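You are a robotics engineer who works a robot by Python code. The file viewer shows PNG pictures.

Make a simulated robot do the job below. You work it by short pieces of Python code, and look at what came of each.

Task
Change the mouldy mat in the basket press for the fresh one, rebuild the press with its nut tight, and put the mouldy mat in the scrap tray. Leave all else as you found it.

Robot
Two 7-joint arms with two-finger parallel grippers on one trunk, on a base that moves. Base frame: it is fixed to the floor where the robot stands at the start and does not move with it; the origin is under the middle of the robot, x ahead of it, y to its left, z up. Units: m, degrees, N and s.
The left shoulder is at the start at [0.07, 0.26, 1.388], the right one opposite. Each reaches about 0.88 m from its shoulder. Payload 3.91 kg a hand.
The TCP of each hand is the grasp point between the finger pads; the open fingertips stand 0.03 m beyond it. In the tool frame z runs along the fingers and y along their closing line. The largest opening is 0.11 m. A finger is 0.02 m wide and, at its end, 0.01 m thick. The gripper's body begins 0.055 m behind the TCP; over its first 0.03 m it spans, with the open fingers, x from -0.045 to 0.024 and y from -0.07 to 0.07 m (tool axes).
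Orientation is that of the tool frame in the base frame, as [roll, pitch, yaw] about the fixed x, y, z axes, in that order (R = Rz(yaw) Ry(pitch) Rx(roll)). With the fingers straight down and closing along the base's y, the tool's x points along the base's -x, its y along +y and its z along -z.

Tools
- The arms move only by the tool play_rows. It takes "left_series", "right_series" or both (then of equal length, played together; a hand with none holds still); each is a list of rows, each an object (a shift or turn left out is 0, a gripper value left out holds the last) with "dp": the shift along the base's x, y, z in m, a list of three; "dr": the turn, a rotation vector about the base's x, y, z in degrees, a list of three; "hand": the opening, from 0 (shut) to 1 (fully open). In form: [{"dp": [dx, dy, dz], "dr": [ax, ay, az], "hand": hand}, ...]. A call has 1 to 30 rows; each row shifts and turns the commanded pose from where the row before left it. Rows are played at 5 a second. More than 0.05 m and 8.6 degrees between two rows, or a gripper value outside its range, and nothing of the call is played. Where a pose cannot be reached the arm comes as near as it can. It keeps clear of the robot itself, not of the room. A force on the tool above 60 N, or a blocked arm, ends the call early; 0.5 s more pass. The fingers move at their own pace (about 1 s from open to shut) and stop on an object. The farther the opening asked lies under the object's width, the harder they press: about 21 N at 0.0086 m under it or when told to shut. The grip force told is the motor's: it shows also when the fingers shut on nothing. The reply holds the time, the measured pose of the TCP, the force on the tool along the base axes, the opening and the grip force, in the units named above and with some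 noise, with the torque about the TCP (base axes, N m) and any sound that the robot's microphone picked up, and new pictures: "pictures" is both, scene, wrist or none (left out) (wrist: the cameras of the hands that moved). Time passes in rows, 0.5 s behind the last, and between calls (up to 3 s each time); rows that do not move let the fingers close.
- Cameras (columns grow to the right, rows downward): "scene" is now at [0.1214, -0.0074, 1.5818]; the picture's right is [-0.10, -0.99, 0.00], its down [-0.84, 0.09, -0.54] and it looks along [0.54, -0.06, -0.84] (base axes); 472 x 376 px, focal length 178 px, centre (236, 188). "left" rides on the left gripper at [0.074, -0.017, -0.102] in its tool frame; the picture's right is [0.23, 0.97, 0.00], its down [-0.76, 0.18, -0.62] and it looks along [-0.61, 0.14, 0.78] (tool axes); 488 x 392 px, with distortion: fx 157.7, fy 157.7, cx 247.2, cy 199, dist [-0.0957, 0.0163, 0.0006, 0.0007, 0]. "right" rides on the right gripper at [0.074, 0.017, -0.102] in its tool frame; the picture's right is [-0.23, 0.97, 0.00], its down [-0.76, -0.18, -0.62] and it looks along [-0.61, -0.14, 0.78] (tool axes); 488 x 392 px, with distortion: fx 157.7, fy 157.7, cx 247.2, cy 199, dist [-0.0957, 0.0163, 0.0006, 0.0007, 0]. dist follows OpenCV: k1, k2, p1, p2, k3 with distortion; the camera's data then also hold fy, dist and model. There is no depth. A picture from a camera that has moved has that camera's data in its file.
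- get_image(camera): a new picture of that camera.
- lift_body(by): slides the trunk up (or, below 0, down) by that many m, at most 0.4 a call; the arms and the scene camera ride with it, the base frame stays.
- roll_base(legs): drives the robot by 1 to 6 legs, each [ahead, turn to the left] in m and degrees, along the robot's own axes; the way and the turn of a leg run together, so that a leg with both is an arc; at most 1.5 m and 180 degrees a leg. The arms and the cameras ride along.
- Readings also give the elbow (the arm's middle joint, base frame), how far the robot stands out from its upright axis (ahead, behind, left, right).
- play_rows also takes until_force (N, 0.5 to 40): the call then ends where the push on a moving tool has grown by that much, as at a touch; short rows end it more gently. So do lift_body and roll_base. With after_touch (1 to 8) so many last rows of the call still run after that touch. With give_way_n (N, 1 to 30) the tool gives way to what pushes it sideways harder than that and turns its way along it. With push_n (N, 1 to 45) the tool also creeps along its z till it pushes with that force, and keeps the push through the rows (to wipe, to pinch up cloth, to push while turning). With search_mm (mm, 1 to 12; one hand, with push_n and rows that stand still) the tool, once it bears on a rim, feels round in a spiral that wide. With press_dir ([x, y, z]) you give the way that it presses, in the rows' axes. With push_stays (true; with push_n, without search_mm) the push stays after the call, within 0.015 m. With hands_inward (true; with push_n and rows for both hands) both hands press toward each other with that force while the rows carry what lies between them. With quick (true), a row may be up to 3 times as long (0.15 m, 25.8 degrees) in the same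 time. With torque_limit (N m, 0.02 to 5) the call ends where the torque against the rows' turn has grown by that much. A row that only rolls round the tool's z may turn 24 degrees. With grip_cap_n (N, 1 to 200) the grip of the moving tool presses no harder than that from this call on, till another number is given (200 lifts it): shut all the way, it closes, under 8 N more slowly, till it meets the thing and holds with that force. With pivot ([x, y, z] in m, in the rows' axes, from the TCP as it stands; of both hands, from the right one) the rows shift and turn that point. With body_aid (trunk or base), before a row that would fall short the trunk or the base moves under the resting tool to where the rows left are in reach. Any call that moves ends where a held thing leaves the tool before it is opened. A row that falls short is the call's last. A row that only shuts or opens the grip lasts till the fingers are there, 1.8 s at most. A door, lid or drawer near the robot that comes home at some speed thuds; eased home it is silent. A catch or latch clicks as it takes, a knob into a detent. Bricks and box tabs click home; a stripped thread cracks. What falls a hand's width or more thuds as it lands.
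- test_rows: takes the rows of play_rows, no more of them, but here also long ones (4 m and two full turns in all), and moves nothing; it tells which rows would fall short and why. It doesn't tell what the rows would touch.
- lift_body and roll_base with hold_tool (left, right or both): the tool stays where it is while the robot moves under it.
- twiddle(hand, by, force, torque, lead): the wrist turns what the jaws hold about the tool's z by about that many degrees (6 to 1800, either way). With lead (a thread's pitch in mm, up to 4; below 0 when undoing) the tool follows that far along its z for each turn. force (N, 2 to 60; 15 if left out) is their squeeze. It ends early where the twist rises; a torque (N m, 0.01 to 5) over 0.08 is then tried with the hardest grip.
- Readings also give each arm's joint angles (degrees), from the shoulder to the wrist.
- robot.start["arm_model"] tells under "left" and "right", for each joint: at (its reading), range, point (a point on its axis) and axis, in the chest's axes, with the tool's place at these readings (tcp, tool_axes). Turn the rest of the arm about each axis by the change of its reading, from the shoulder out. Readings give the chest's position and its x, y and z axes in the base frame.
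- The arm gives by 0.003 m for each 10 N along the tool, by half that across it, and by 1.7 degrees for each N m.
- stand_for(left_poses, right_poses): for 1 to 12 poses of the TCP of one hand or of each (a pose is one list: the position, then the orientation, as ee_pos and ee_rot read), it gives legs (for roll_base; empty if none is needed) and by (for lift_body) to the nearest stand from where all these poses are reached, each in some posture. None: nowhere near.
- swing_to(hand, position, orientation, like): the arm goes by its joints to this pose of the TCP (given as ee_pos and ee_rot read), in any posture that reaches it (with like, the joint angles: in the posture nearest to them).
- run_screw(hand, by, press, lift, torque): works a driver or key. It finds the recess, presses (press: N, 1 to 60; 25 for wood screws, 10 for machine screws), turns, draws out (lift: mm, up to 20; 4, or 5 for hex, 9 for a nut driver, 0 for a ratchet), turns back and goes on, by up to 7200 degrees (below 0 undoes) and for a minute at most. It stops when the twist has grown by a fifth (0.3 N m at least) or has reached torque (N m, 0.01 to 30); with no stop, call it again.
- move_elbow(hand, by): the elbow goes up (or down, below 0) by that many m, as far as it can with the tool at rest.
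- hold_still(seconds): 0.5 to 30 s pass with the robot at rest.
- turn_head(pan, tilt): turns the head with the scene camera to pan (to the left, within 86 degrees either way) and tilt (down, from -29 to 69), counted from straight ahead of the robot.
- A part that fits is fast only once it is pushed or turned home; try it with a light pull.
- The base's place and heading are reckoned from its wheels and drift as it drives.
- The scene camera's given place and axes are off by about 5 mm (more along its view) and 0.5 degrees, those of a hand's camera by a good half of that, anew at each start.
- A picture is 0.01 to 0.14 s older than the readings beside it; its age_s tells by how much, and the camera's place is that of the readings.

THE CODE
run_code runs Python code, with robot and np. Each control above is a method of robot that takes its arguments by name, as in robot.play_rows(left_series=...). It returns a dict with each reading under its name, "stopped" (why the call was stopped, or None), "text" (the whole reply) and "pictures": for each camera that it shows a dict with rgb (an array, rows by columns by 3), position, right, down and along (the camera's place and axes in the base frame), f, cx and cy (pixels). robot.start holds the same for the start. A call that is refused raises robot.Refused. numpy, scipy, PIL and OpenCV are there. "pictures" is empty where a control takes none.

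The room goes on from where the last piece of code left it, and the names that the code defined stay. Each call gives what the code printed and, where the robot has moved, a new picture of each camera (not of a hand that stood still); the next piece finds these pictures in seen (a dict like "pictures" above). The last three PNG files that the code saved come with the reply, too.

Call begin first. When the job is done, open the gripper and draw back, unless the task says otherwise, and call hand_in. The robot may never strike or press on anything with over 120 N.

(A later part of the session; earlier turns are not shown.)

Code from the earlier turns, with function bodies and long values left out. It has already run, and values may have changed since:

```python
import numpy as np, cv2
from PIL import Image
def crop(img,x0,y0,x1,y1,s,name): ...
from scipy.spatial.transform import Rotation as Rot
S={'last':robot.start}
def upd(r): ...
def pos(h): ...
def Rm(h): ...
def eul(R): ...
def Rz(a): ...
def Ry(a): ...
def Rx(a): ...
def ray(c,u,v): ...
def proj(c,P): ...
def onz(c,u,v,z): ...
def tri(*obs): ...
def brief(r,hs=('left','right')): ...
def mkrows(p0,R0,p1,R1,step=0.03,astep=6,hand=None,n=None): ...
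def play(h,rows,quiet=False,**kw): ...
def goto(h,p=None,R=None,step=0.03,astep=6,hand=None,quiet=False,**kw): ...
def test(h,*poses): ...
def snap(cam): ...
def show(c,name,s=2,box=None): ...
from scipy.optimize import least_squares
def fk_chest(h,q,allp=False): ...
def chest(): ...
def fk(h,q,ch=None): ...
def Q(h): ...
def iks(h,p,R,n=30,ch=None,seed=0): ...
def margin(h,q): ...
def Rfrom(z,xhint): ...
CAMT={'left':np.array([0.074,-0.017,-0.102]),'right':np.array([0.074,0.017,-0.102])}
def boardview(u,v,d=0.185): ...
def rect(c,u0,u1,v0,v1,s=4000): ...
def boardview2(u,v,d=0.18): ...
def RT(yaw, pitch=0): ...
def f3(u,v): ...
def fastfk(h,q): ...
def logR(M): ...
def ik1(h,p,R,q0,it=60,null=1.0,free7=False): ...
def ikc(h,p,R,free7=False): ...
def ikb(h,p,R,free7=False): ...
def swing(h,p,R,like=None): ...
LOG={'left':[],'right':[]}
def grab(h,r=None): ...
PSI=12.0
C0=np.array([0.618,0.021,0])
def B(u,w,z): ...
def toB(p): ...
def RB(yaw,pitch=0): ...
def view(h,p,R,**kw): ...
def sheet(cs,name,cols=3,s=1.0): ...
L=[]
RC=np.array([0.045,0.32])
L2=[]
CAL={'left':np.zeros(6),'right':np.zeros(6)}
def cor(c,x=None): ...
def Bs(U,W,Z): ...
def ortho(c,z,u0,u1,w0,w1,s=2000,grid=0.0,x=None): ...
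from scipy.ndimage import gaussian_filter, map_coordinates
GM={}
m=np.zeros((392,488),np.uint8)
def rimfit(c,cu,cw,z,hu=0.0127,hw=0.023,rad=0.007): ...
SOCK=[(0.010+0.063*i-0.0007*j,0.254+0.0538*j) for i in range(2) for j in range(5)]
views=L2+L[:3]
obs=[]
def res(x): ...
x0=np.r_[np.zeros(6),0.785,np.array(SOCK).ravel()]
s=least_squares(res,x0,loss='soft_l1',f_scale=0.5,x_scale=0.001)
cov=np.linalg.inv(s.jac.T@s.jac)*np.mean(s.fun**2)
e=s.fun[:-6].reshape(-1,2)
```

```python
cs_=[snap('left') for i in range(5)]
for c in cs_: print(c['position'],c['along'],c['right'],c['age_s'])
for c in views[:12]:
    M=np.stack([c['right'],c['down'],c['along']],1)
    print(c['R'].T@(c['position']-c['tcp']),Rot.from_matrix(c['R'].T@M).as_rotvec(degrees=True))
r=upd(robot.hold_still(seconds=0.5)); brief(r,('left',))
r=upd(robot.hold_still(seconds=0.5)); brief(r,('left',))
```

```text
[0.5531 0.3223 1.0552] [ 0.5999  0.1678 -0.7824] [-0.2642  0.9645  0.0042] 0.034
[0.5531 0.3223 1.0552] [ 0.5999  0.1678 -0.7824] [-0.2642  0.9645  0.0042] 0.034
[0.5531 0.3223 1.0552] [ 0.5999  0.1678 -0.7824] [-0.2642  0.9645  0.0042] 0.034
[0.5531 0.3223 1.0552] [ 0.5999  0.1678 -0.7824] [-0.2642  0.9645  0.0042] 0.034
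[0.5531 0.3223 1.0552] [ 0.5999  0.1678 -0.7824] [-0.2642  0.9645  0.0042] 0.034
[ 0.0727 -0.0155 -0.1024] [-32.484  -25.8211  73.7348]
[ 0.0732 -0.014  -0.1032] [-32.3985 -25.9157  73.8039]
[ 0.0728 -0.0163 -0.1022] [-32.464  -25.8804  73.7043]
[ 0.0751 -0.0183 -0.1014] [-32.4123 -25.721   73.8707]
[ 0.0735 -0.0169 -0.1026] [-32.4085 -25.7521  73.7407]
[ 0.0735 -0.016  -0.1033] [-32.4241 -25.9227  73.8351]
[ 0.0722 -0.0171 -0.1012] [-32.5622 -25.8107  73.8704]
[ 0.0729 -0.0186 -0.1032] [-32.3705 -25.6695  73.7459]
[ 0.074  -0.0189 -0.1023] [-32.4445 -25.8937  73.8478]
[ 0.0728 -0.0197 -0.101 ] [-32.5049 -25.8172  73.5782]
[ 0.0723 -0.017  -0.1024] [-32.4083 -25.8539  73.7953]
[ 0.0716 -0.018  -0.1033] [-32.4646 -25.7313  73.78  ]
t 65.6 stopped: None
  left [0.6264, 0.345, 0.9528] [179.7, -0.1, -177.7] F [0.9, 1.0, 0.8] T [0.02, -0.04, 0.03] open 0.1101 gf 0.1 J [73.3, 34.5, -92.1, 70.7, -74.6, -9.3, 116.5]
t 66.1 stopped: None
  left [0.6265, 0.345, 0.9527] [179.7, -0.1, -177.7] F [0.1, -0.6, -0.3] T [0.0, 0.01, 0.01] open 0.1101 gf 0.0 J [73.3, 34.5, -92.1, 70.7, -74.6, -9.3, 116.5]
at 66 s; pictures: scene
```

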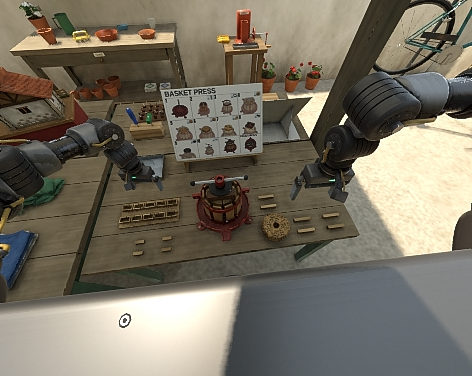

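```python
def settle(t=0.5): return upd(robot.hold_still(seconds=t))
def grab(h,t=0.6):
    if t: settle(t)
    c=dict(snap(h)); c['tcp']=pos(h); c['R']=Rm(h); c['h']=h; c['op']=S['last'][h+'_opening']; LOG[h].append(c); return c
RC=np.array([0.043,0.36])
L3=[]
def lookpose(h,target,yaw,pit,d,roll=0):
    R=RB(yaw,pit)@Rx(roll)
    dirn=R@np.array([-0.2,0,1]);dirn/=np.linalg.norm(dirn)
    return np.array(target)-dirn*d-R@CAMT[h],R
T=B(RC[0],RC[1],0.785)
for yaw,pit,d,roll in ((-10,0,0.24,0),(-10,30,0.25,0),(-45,30,0.25,0),(-90,25,0.25,0),(-90,0,0.22,0),(-135,0,0.24,0),(-180,0,0.24,0),(-180,-30,0.28,0),(-225,-25,0.28,0),(-270,0,0.26,0),(-270,0,0.26,25),(-180,0,0.35,0)):
    p,R=lookpose('left',T,yaw,pit,d,roll)
    L3.append(view('left',p,R))
sheet(L3,'a.png',4,0.75)
for c in L3:
    M=np.stack([c['right'],c['down'],c['along']],1)
    print(c['tcp'],c['R'].T@(c['position']-c['tcp']),Rot.from_matrix(c['R'].T@M).as_rotvec(degrees=True))
```

```text
[0.6133 0.399  0.9192] [ 0.0736 -0.0173 -0.1028] [-32.5846 -25.6859  73.7454]
[0.5325 0.3986 0.9198] [ 0.0731 -0.0177 -0.1023] [-32.5996 -25.968   73.6905]
[0.5549 0.4249 0.9203] [ 0.0727 -0.0194 -0.1018] [-32.4391 -25.9697  73.7583]
[0.5918 0.4214 0.9262] [ 0.0728 -0.0167 -0.1007] [-32.7153 -25.899   73.6831]
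[0.6095 0.3537 0.8978] [ 0.0734 -0.0165 -0.1027] [-32.4652 -25.9192  73.7746]
[0.5849 0.3507 0.9195] [ 0.0732 -0.0181 -0.1004] [-32.5148 -25.8913  73.7661]
[0.5621 0.3604 0.918 ] [ 0.0737 -0.0175 -0.1013] [-32.4559 -25.7779  73.8333]
[0.4896 0.3425 0.9242] [ 0.0728 -0.0172 -0.1021] [-32.4732 -25.7634  73.8138]
[0.4987 0.4191 0.9351] [ 0.0749 -0.0167 -0.0995] [-32.459  -25.7597  73.8011]
[0.566  0.3998 0.9351] [ 0.0755 -0.016  -0.1033] [-32.5571 -25.8202  73.7594]
[0.4986 0.3875 0.9163] [ 0.0743 -0.0165 -0.1021] [-32.5619 -25.7721  73.8139]
[0.587  0.3655 1.0266] [ 0.0724 -0.0153 -0.1017] [-32.4258 -25.8779  73.8433]
at 94 s; pictures: scene, left, a.png
```

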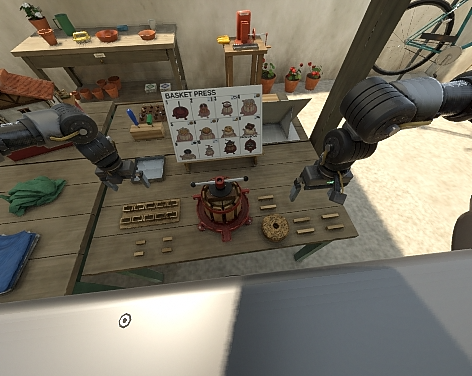

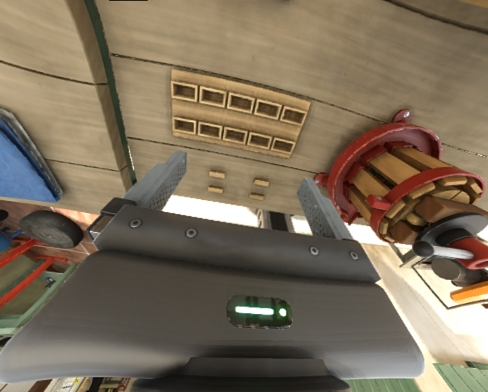

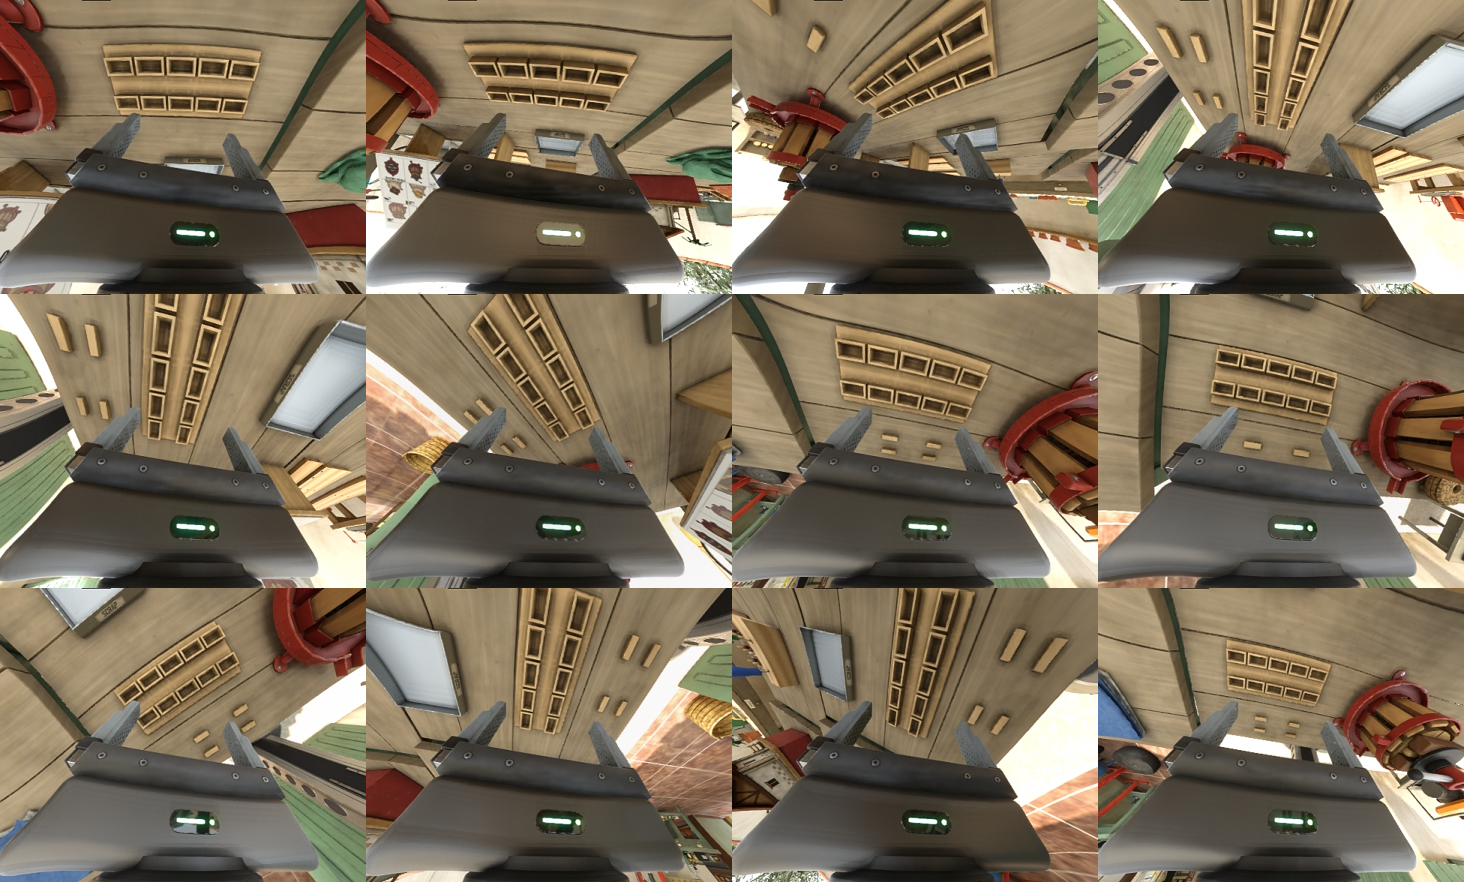

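```python
views=L3
obs=[]
for vi,c in enumerate(views):
    for k,(cu,cw) in enumerate(SOCK):
        o=rimfit(c,cu,cw,0.785)
        if o and o[1]>12: obs.append((vi,k,o[0],o[1]))
MN={}
allL=LOG['left']
MN['left']=(np.mean([c['R'].T@(c['position']-c['tcp']) for c in allL],0),Rot.from_matrix([c['R'].T@np.stack([c['right'],c['down'],c['along']],1) for c in allL]).mean().as_matrix())
print(MN)
def fromtcp(c):
    d=dict(c); t,M=MN[c['h']]; d['position']=c['tcp']+c['R']@t; d['right'],d['down'],d['along']=(c['R']@M).T; return d
def calib(views,obs,npts=10,p0=SOCK,z0=0.785):
    def res(x):
        cs_=[cor(c,x[:6]) for c in views]; Pk=np.c_[x[7:].reshape(-1,2),np.full(npts,x[6])]
        return np.r_[np.concatenate([proj(cs_[vi],B(*Pk[k]))[0]-uv for vi,k,uv,_ in obs]),x[:3]/0.003*0.2,x[3:6]/0.006*0.2]
    x0=np.r_[np.zeros(6),z0,np.array(p0).ravel()]
    s=least_squares(res,x0,loss='soft_l1',f_scale=0.5,x_scale=0.001); print('rms',np.sqrt(np.mean(res(x0)**2)),np.sqrt(np.mean(s.fun**2)))
    print(s.x[:3]*1000,np.degrees(s.x[3:6]),s.x[6])
    e=s.fun[:-6].reshape(-1,2)
    for vi in range(len(views)): 
        ee=np.array([e[i] for i,o in enumerate(obs) if o[0]==vi]); 
        if len(ee): print(vi,len(ee),ee.mean(0).round(2),ee.std(0).round(2))
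    return s
s1=calib(views,obs); s2=calib([fromtcp(c) for c in views],obs)
print(s1.x[7:].reshape(-1,2))
```

```text
{'left': (array([ 0.0733, -0.0171, -0.1021]), array([[ 0.2268, -0.7616, -0.607 ],
       [ 0.9739,  0.1777,  0.141 ],
       [ 0.0004, -0.6232,  0.7821]]))}
rms 1.3806813779877105 0.462079521779027
[ 2.5996  1.4967 -2.4824] [-0.3501 -0.3586  0.0448] 0.7854912278258074
0 10 [-0.3 -0.2] [0.17 0.07]
1 10 [-0.06 -0.02] [0.09 0.12]
2 10 [ 0.59 -0.13] [0.24 0.11]
3 8 [-0.27 -0.01] [0.05 0.2 ]
4 8 [-0.29 -0.63] [0.13 0.1 ]
5 9 [0.83 0.16] [0.1  0.09]
6 10 [0.61 0.18] [0.11 0.08]
7 10 [ 0.12 -0.07] [0.15 0.12]
8 8 [0.37 1.12] [0.11 0.09]
9 9 [-0.47  0.53] [0.17 0.15]
10 9 [-0.9  -0.09] [0.28 0.11]
11 10 [-0.18 -0.26] [0.18 0.14]
rms 1.2991052250611752 0.3807693164748875
[ 2.2103 -1.0022 -2.0118] [-0.6478 -0.0224 -0.3271] 0.7838617682101123
0 10 [0.32 0.12] [0.1  0.06]
1 10 [-0.27  0.46] [0.07 0.21]
2 10 [-1.03 -0.27] [0.11 0.08]
3 8 [0.38 0.36] [0.13 0.38]
4 8 [ 0.09 -0.39] [0.08 0.12]
5 9 [-0.03 -0.18] [0.14 0.22]
6 10 [ 0.08 -0.52] [0.11 0.08]
7 10 [-0.41  0.41] [0.17 0.1 ]
8 8 [0.37 0.25] [0.12 0.07]
9 9 [ 0.31 -0.  ] [0.17 0.26]
10 9 [-0.06 -0.06] [0.11 0.12]
11 10 [ 0.   -0.06] [0.15 0.06]
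[[0.0098 0.2514]
 [0.0093 0.306 ]
 [0.0088 0.3607]
 [0.0083 0.4156]
 [0.0075 0.4704]
 [0.0749 0.2522]
 [0.0742 0.3067]
 [0.0737 0.3614]
 [0.0732 0.4163]
 [0.0725 0.4708]]
at 94 s; pictures: none, as the robot has not moved
```

```python
def avgpose(c):
    a=fromtcp(c); d=dict(c)
    for k in ('position','right','down','along'): d[k]=(np.array(c[k])+a[k])/2
    return d
views=L3+L2+L[:3]
obs=[]
for vi,c in enumerate(views):
    for k,(cu,cw) in enumerate(SOCK):
        o=rimfit(c,cu,cw,0.785)
        if o and o[1]>12: obs.append((vi,k,o[0],o[1]))
s3=calib([avgpose(c) for c in views],obs)
print(s3.x[7:].reshape(-1,2))
s4=calib([avgpose(c) for c in L3],[o for o in obs if o[0]<12])
c=L3[4]; 
im=cv2.resize(c['rgb'][130:240,120:370],None,fx=5,fy=5,interpolation=cv2.INTER_CUBIC)
for x,col in ((np.zeros(6),(255,0,0)),(s3.x[:6],(0,255,0))):
    cc=cor(fromtcp(c),x)
    for sx in (-1,1):
        for y in (-0.065,-0.055,0.055,0.065):
            uv=proj(cc,c['tcp']+c['R']@np.array([0.01*sx,y,0.03]))[0]
            cv2.circle(im,(int((uv[0]-120+0.5)*5),int((uv[1]-130+0.5)*5)),3,col,-1)
Image.fromarray(im).save('a.png')
```

```text
rms 1.2605210349964275 0.35840333194444923
[1.8482 0.7467 0.024 ] [-0.1871 -0.0873 -0.2117] 0.7849688001584496
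0 10 [ 0.18 -0.18] [0.09 0.06]
1 10 [-0.02  0.23] [0.1  0.09]
2 10 [-0.11 -0.23] [0.12 0.13]
3 8 [0.17 0.2 ] [0.08 0.13]
4 8 [ 0.03 -0.71] [0.08 0.19]
5 9 [ 0.54 -0.09] [0.09 0.05]
6 10 [ 0.47 -0.25] [0.07 0.08]
7 10 [-0.06  0.13] [0.1  0.06]
8 8 [0.43 0.74] [0.06 0.06]
9 9 [0.03 0.34] [0.09 0.1 ]
10 9 [-0.46 -0.03] [0.18 0.11]
11 10 [-0.06  0.1 ] [0.07 0.06]
12 10 [ 0.21 -0.06] [0.1  0.07]
13 6 [-0.51  0.01] [0.26 0.07]
14 7 [ 0.44 -0.04] [0.12 0.06]
15 8 [-0.25  0.04] [0.08 0.06]
16 9 [-0.03  0.21] [0.08 0.11]
17 8 [-0.27 -0.01] [0.09 0.22]
18 10 [ 0.42 -1.05] [0.09 0.13]
19 8 [-0.64  0.72] [0.22 0.2 ]
20 10 [-0.37  0.01] [0.06 0.08]
21 8 [-0.2   0.13] [0.09 0.15]
22 6 [-0.01 -0.08] [0.05 0.1 ]
23 6 [-0.29 -0.16] [0.07 0.09]
[[0.0109 0.2523]
 [0.01   0.3066]
 [0.0092 0.3608]
 [0.0083 0.4153]
 [0.0074 0.4695]
 [0.0754 0.2533]
 [0.0744 0.3076]
 [0.0735 0.3619]
 [0.0727 0.4163]
 [0.0717 0.4703]]
rms 1.2839866192794627 0.2866637008801774
[ 2.4034 -0.5247 -1.1928] [-0.542  -0.1822 -0.1995] 0.784678861864301
0 10 [ 0.05 -0.07] [0.08 0.05]
1 10 [-0.13  0.21] [0.05 0.17]
2 10 [-0.2  -0.23] [0.13 0.09]
3 8 [0.07 0.15] [0.08 0.28]
4 8 [-0.11 -0.53] [0.1 0.1]
5 9 [ 0.39 -0.01] [0.09 0.13]
6 10 [ 0.34 -0.14] [0.1  0.06]
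7 10 [-0.15  0.17] [0.15 0.1 ]
8 8 [0.39 0.69] [0.03 0.08]
9 9 [-0.05  0.27] [0.12 0.12]
10 9 [-0.45 -0.07] [0.19 0.11]
11 10 [-0.08 -0.19] [0.13 0.07]
at 94 s; pictures: a.png
```

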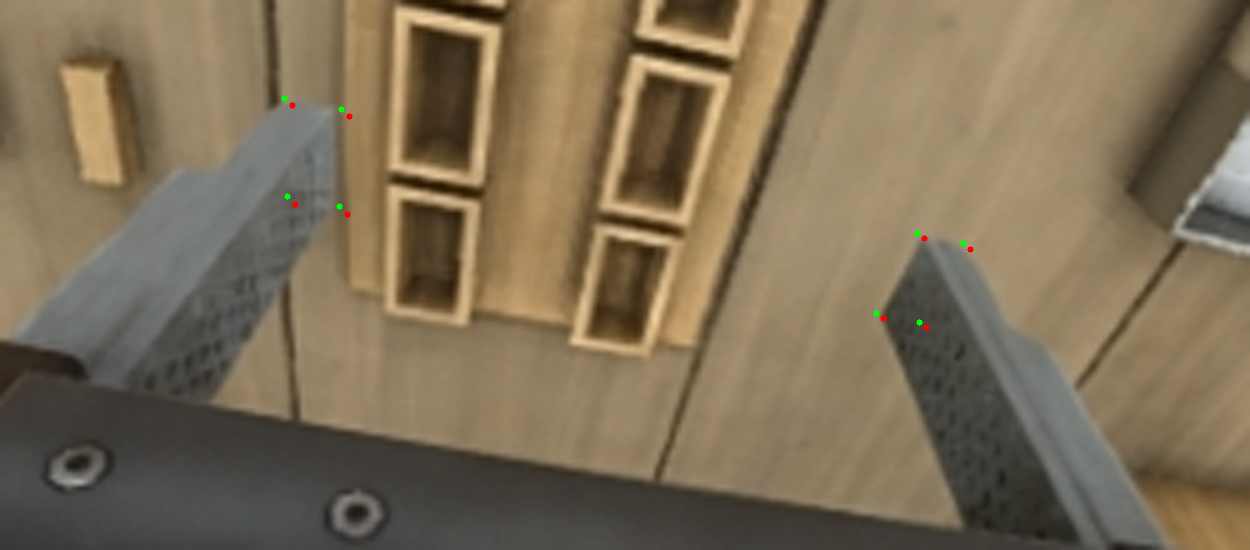

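```python
CAL['left']=(s3.x[:6]+s4.x[:6])/2
_cor=cor
def cor(c,x=None):
    if 'h' in c and c['h'] in MN and x is None: c=avgpose(c)
    return _cor(c,x)
SOCKW=[B(u,w,0.785) for u,w in s3.x[7:].reshape(-1,2)]
PSI=13.0
def RH(az,tilt):  # fingers point toward bench azimuth az, tilted from vertical; camera on top
    return RB(az+180,-tilt)
def lookat(h,target,R,d,vx=-0.25):
    dirn=R@np.array([vx,0,1]);dirn/=np.linalg.norm(dirn)
    return np.array(target)-dirn*d-R@CAMT[h],R
for az,tilt in ((-90,45),(-90,60),(-50,60),(-20,60)):
    p,R=lookat('left',B(0,0,0.92),RH(az,tilt),0.33); print(az,tilt,toB(p),[(q.round(),round(m)) for q,m in ikb('left',p,R)][:2])
```

```text
-90 45 [-0.017   0.15    1.0785] [(array([  79.,   50., -100.,  110.,  -36.,   10., -119.]), 34)]
-90 60 [-0.017   0.1859  1.0343] [(array([  68.,   55., -101.,  100.,  -20.,   26., -132.]), 40)]
-50 60 [-0.1325  0.1315  1.0343] [(array([  12.,   54.,  -62.,  136.,   -1.,  -37., -140.]), 8), (array([  26.,   56.,  -82.,  136.,   12.,  -37., -141.]), 8)]
-20 60 [-0.1805  0.0476  1.0343] [(array([-26.,   0., -52., 137.,  51., -41., 137.]), 7)]
at 94 s; pictures: none, as the robot has not moved
```

```python
goto('left',B(0,0.30,1.08),RB(-270),quiet=True,pictures='none',astep=8)
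L4=[]
L4.append(view('left',B(-0.017,0.16,1.09),RH(-90,45)))
L4.append(view('left',B(-0.017,0.19,0.97),RH(-90,60)))
L4.append(view('left',B(-0.017,0.17,0.86),RH(-90,65)))
L4.append(view('left',B(-0.085,0.15,0.87),RH(-66,65)))
sheet([c['rgb'][::-1,::-1] for c in L4],'a.png',2,1.6)
```

```text
at 106 s; pictures: scene, left, a.png
```

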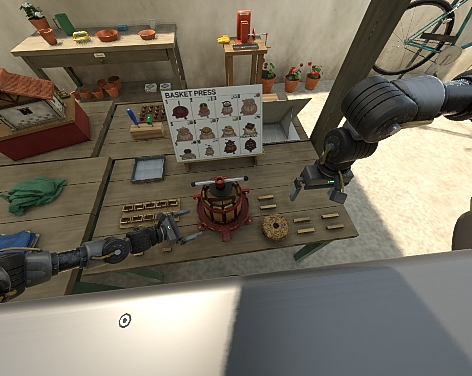

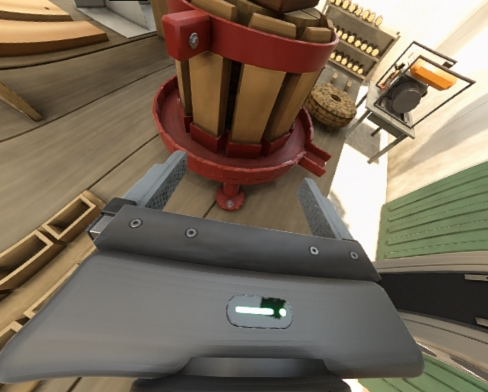

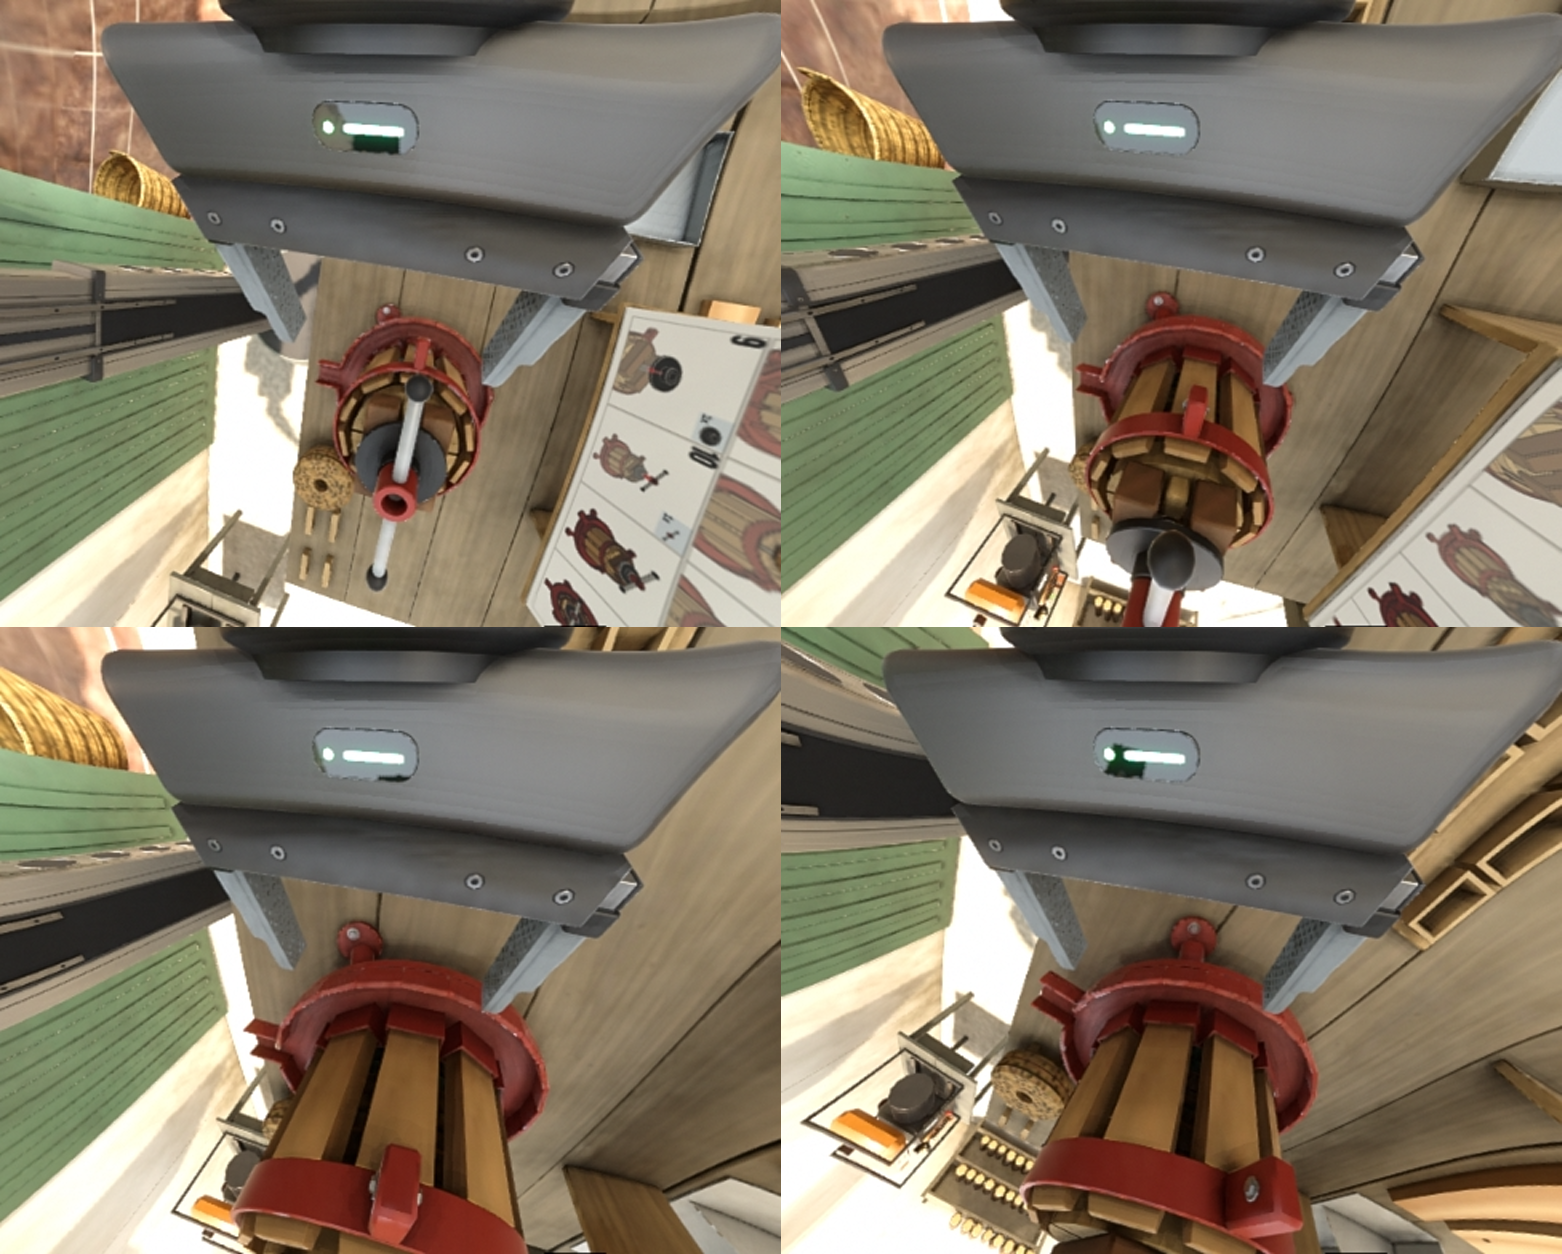

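```python
L5=[]
goto('left',B(-0.06,0.19,0.88),RH(-75,70),quiet=True,pictures='none')
L5.append(view('left',B(-0.017,0.17,0.87),RH(-90,88)))
L5.append(view('left',B(-0.017,0.19,0.93),RH(-90,90)))
L5.append(view('left',B(-0.11,0.14,0.92),RH(-55,88)))
L5.append(view('left',B(-0.11,0.14,0.86),RH(-55,85)))
sheet(L5,'a.png',2,1.6)
```

```text
at 113 s; pictures: scene, left, a.png
```

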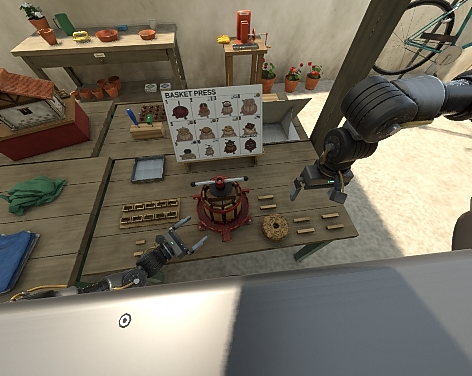

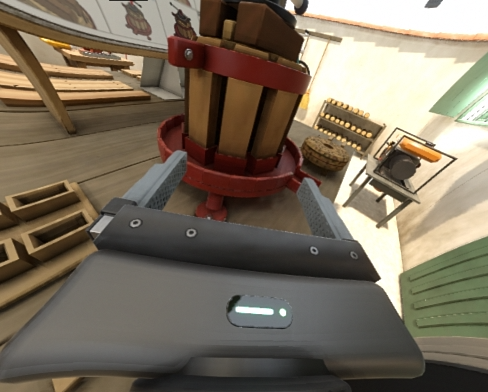

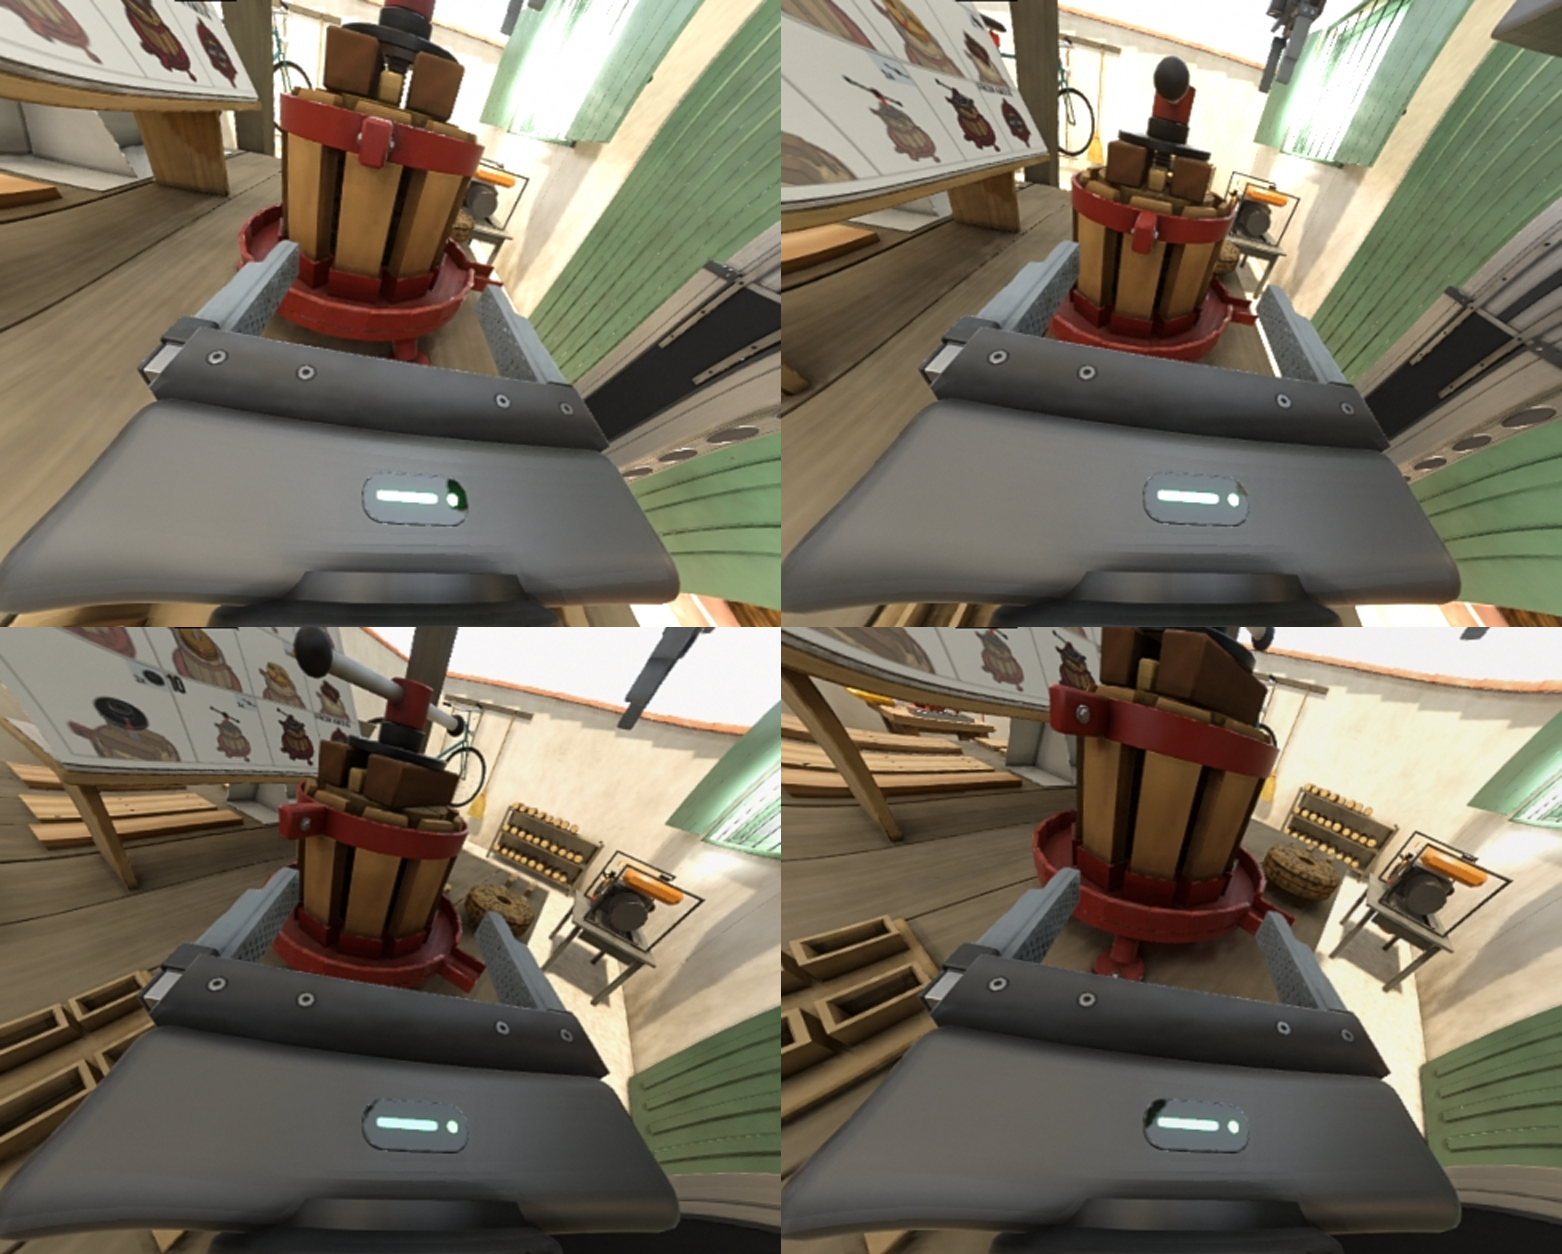

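```python
goto('left',B(-0.08,0.22,1.0),RH(-80,60),quiet=True,pictures='none')
sheet([ortho(c,1.043,-0.05,0.05,-0.05,0.05,4000,0.01) for c in (L[3],L[4],L[5],L4[0])],'a.png',4)
def elev(c,az,dist,h0,h1,z0,z1,s=3000,grid=0.01):
    # vertical plane facing azimuth az (bench frame), 'dist' toward the viewer from the axis
    c=cor(c); n=Rz(PSI+az)@np.array([1.,0,0]); rt=Rz(PSI+az)@np.array([0,1.,0])
    H,Z=np.meshgrid(h0+np.arange(int(round((h1-h0)*s)))/s,z1-np.arange(int(round((z1-z0)*s)))/s)
    P=(C0+n*dist+H[...,None]*rt+Z[...,None]*np.array([0,0,1.])).reshape(-1,3)
    uv=proj(c,P).reshape(H.shape+(2,)).astype(np.float32)
    im=cv2.remap(c['rgb'],uv[...,0],uv[...,1],cv2.INTER_CUBIC); im=(255*(im/255.)**0.7).astype(np.uint8); ov=im.copy()
    if grid:
      for z in np.arange(np.ceil(z0/grid),np.floor(z1/grid)+1)*grid:
        y=int(round((z1-z)*s)); cv2.line(ov,(0,y),(im.shape[1],y),(0,255,255),1)
        for I in (im,ov): cv2.putText(I,f'{z*1000:.0f}',(2,y-2),0,0.4,(0,0,255),1)
      for h in np.arange(np.ceil(h0/grid),np.floor(h1/grid)+1)*grid:
        x=int(round((h-h0)*s)); cv2.line(ov,(x,0),(x,im.shape[0]),(0,255,255),1)
        for I in (im,ov): cv2.putText(I,f'{h*1000:.0f}',(x+2,12),0,0.35,(0,0,255),1)
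    return cv2.addWeighted(im,0.75,ov,0.25,0)
for c in L5: print(toB(cor(c)['position']))
```

```text
[-0.0023  0.2672  0.95  ]
[-0.0031  0.293   1.0038]
[-0.1535  0.2326  0.9963]
[-0.1554  0.2252  0.9415]
at 116 s; pictures: scene, left, a.png
```

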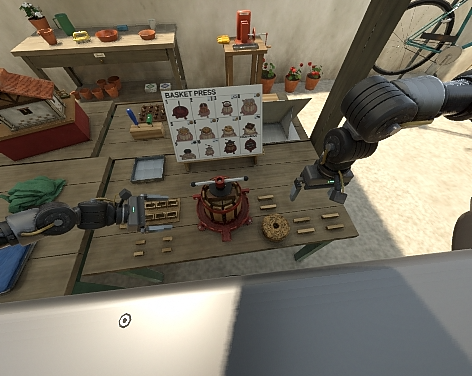

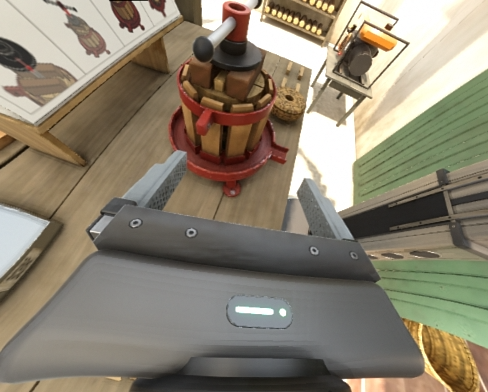

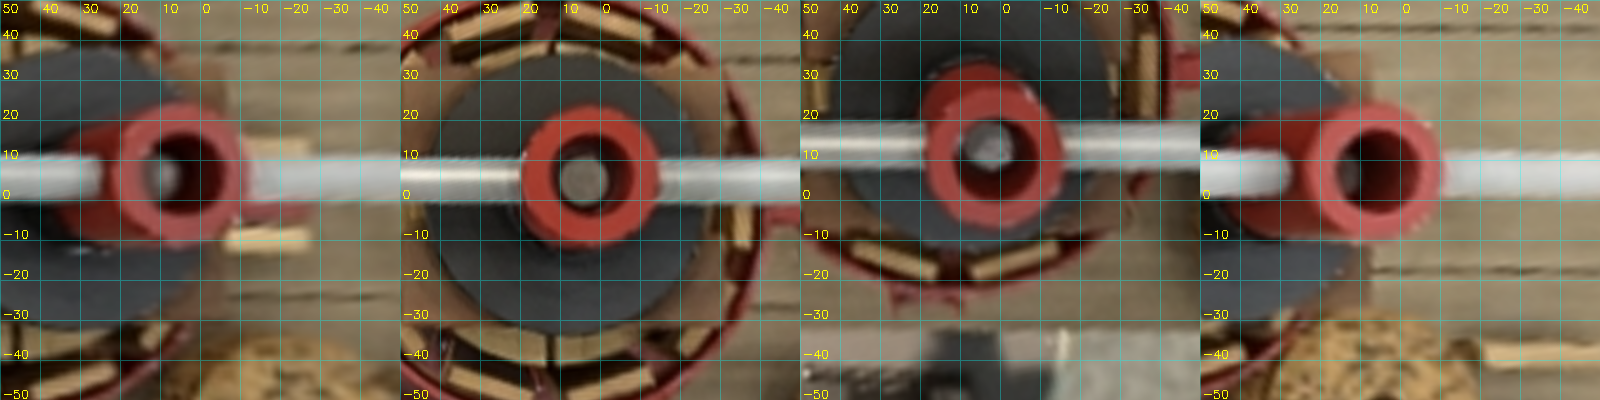

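```python
def tri_o(*obs):
    # obs: (cam,u,w,z) as read from ortho pictures
    X,e=tri(*[(cor(c),*proj(cor(c),B(u/1000,w/1000,z))[0]) for c,u,w,z in obs]); return toB(X),e
X,e=tri_o((L[3],6.5,4,1.043),(L[4],6,2.5,1.043),(L[5],10,1.5,1.043),(L4[0],7.5,5.7,1.043)); print(X,e)
C0=B(X[0],X[1],0); print(C0)
a=elev(L5[1],90,0.0,-0.11,0.11,0.80,1.06,3500); b=elev(L5[2],123,0.0,-0.11,0.11,0.80,1.06,3500)
Image.fromarray(np.hstack([a,b])).save('a.png')
a=elev(L5[0],90,0.054,-0.07,0.07,0.80,1.0,4500); b=elev(L5[0],90,0.078,-0.07,0.07,0.80,1.0,4500)
Image.fromarray(np.hstack([a,b])).save('b.png')
```

```text
[0.0074 0.0008 1.0378] [0.0006, 0.0011, 0.0007, 0.0005]
[0.625  0.0234 0.    ]
at 116 s; pictures: a.png, b.png
```

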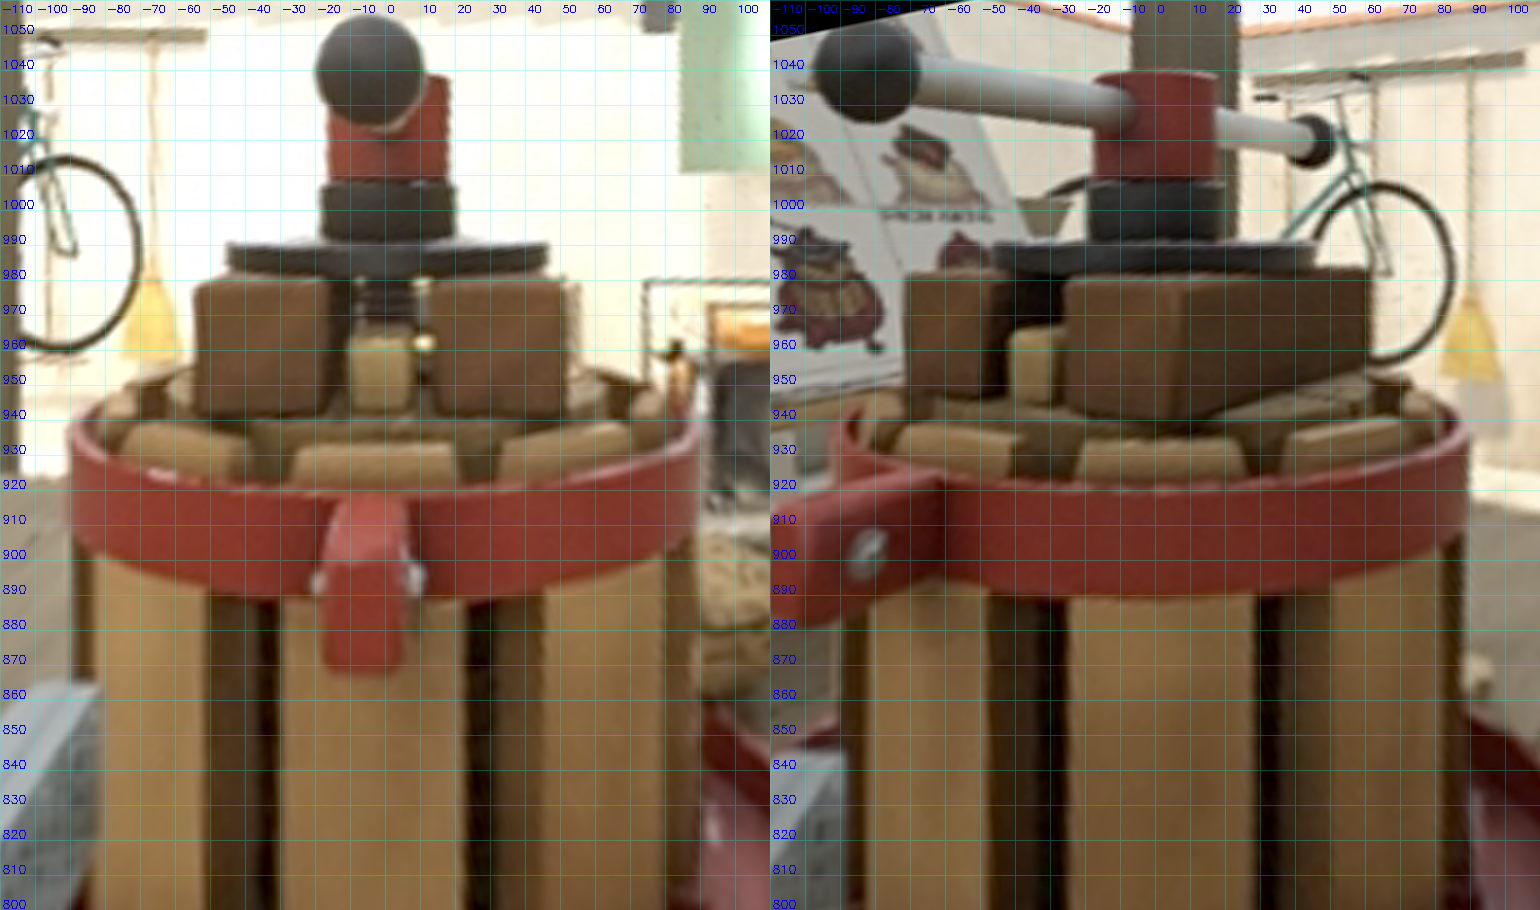

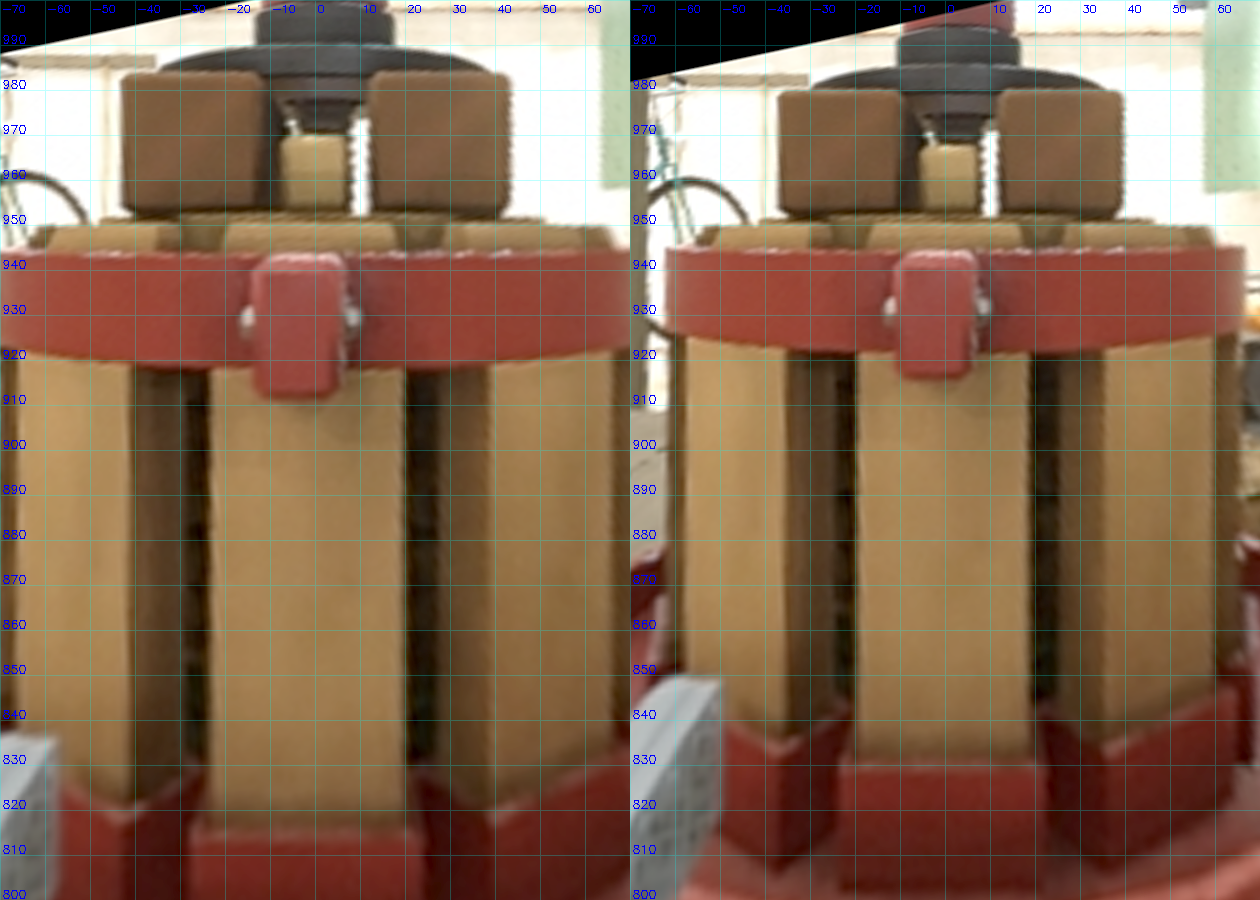

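```python
def camover(h,u,w,zc,R): return B(u,w,zc)-R@CAMT[h]
goto('left',B(0,0.22,1.12),RB(-180),quiet=True,pictures='none',astep=8)
T1=view('left',camover('left',0,0,1.21,RB(-180,-15)),RB(-180,-15))
print(toB(T1['tcp']),toB(cor(T1)['position']))
Image.fromarray(ortho(T1,0.950,-0.12,0.12,-0.13,0.13,5000,0.01)).save('a.png')
```

```text
[-0.0461 -0.0188  1.0917] [-0.0015 -0.0032  1.2098]
at 122 s; pictures: scene, left, a.png
```

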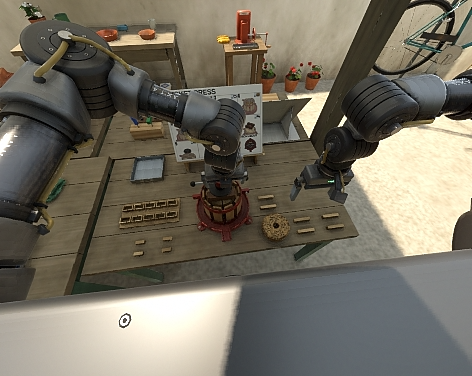

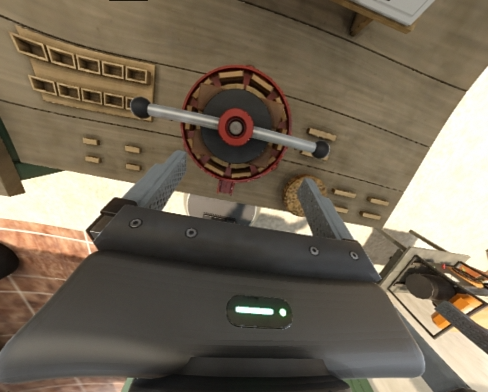

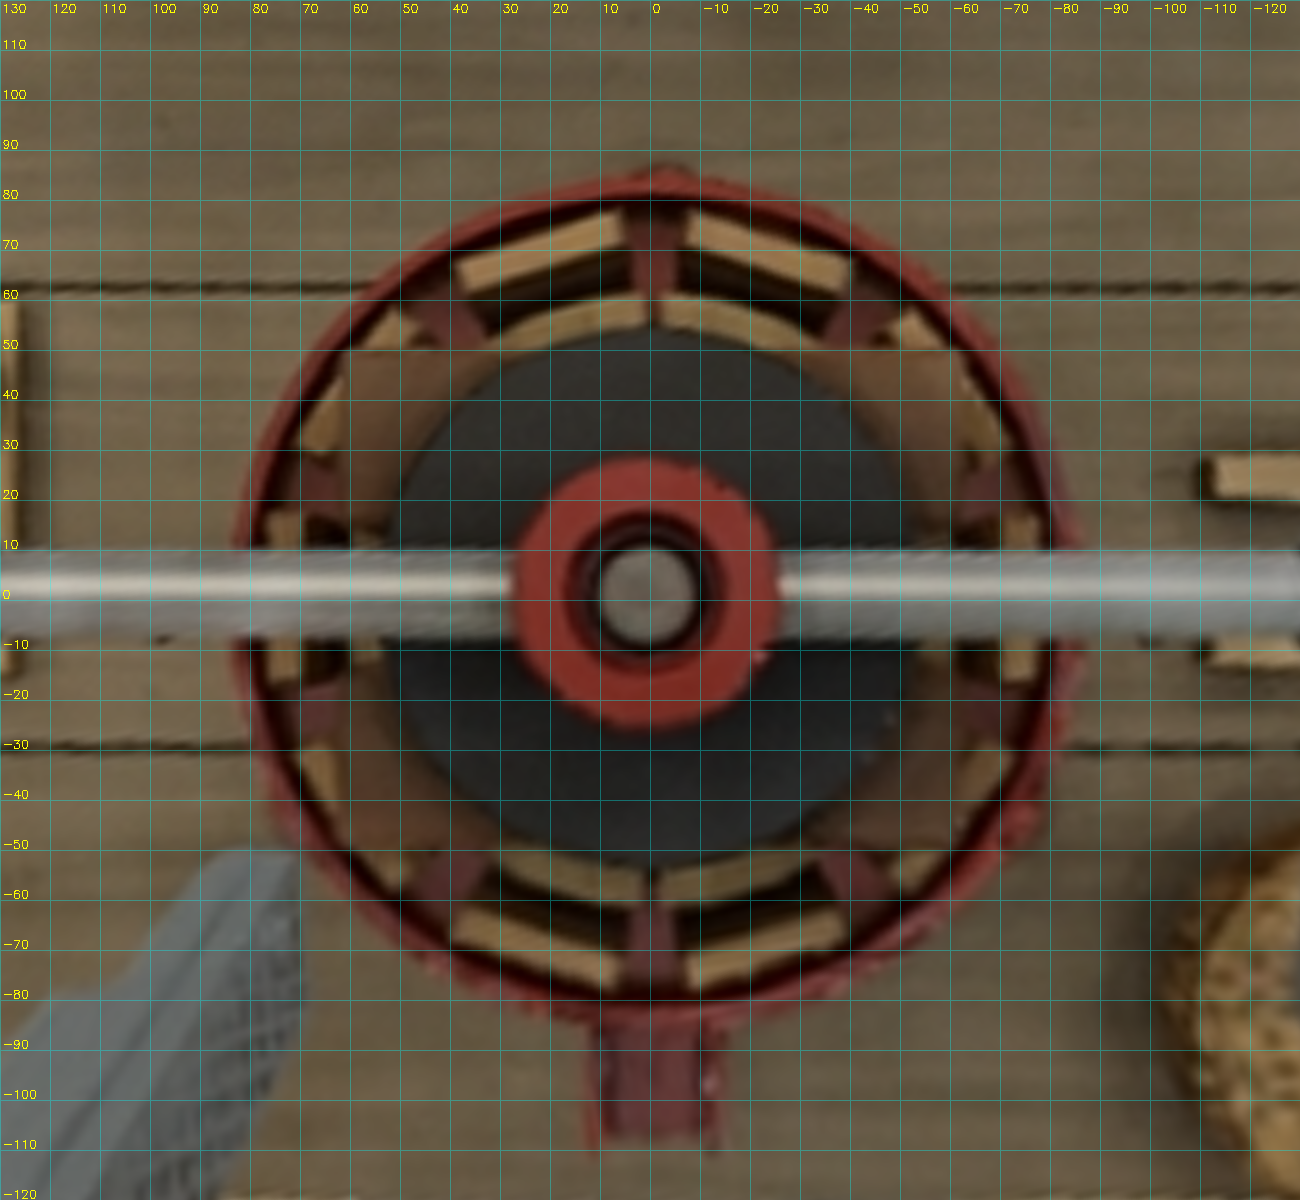

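```python
goto('left',B(0,0.0,1.13),RB(-180,-10),quiet=True,pictures='none')
goto('left',B(-0.02,0.33,1.10),RB(-180),quiet=True,pictures='none')
R1=[]
TT=B(-0.10,-0.36,0.78)
for yaw,pit,d,roll in ((-40,0,0.34,0),(-90,0,0.30,0),(-135,0,0.28,0),(-180,0,0.28,0),(-180,-30,0.30,0),(-225,-25,0.30,0),(-270,0,0.28,0),(-270,25,0.30,0),(-315,25,0.30,0),(-315,0,0.3,0),(-180,0,0.38,20),(-180,0,0.24,0)):
    p,R=lookpose('right',TT,yaw,pit,d,roll)
    R1.append(view('right',p,R))
sheet(R1,'a.png',4,0.75)
```

```text
t 127.5 stopped: None
  right [0.5662, -0.3153, 1.0827] [-179.9, 0.5, 175.1] F [0.3, -0.4, 0.7] T [-0.03, -0.03, 0.01] open 0.1099 gf 0.1 J [92.4, 49.8, -106.2, 131.2, -78.1, -8.6, -173.6]
  > right hand out of reach, approached as far as the arm can: row 3 (row 3: joint 7 at its end (1 is at the shoulder); short by 0.03 m and 7.0 degrees)
  > right joints allow a turn about the tool's z of: [340.0, 0.0]
t 139.0 stopped: None
  right [0.507, -0.3429, 0.9415] [-179.7, -28.7, 3.7] F [0.2, 0.2, 0.5] T [0.0, 0.02, 0.01] open 0.1099 gf 0.1 J [45.9, 64.0, -104.7, 134.8, -14.3, -72.3, -63.7]
  > right hand out of reach, approached as far as the arm can: row 2 (row 2: the arm can't take that pose from this posture; short by 0.01 m and 6.0 degrees)
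  > right joints allow a turn about the tool's z of: [260.0, -110.0]
at 157 s; pictures: scene, right, left, a.png
```

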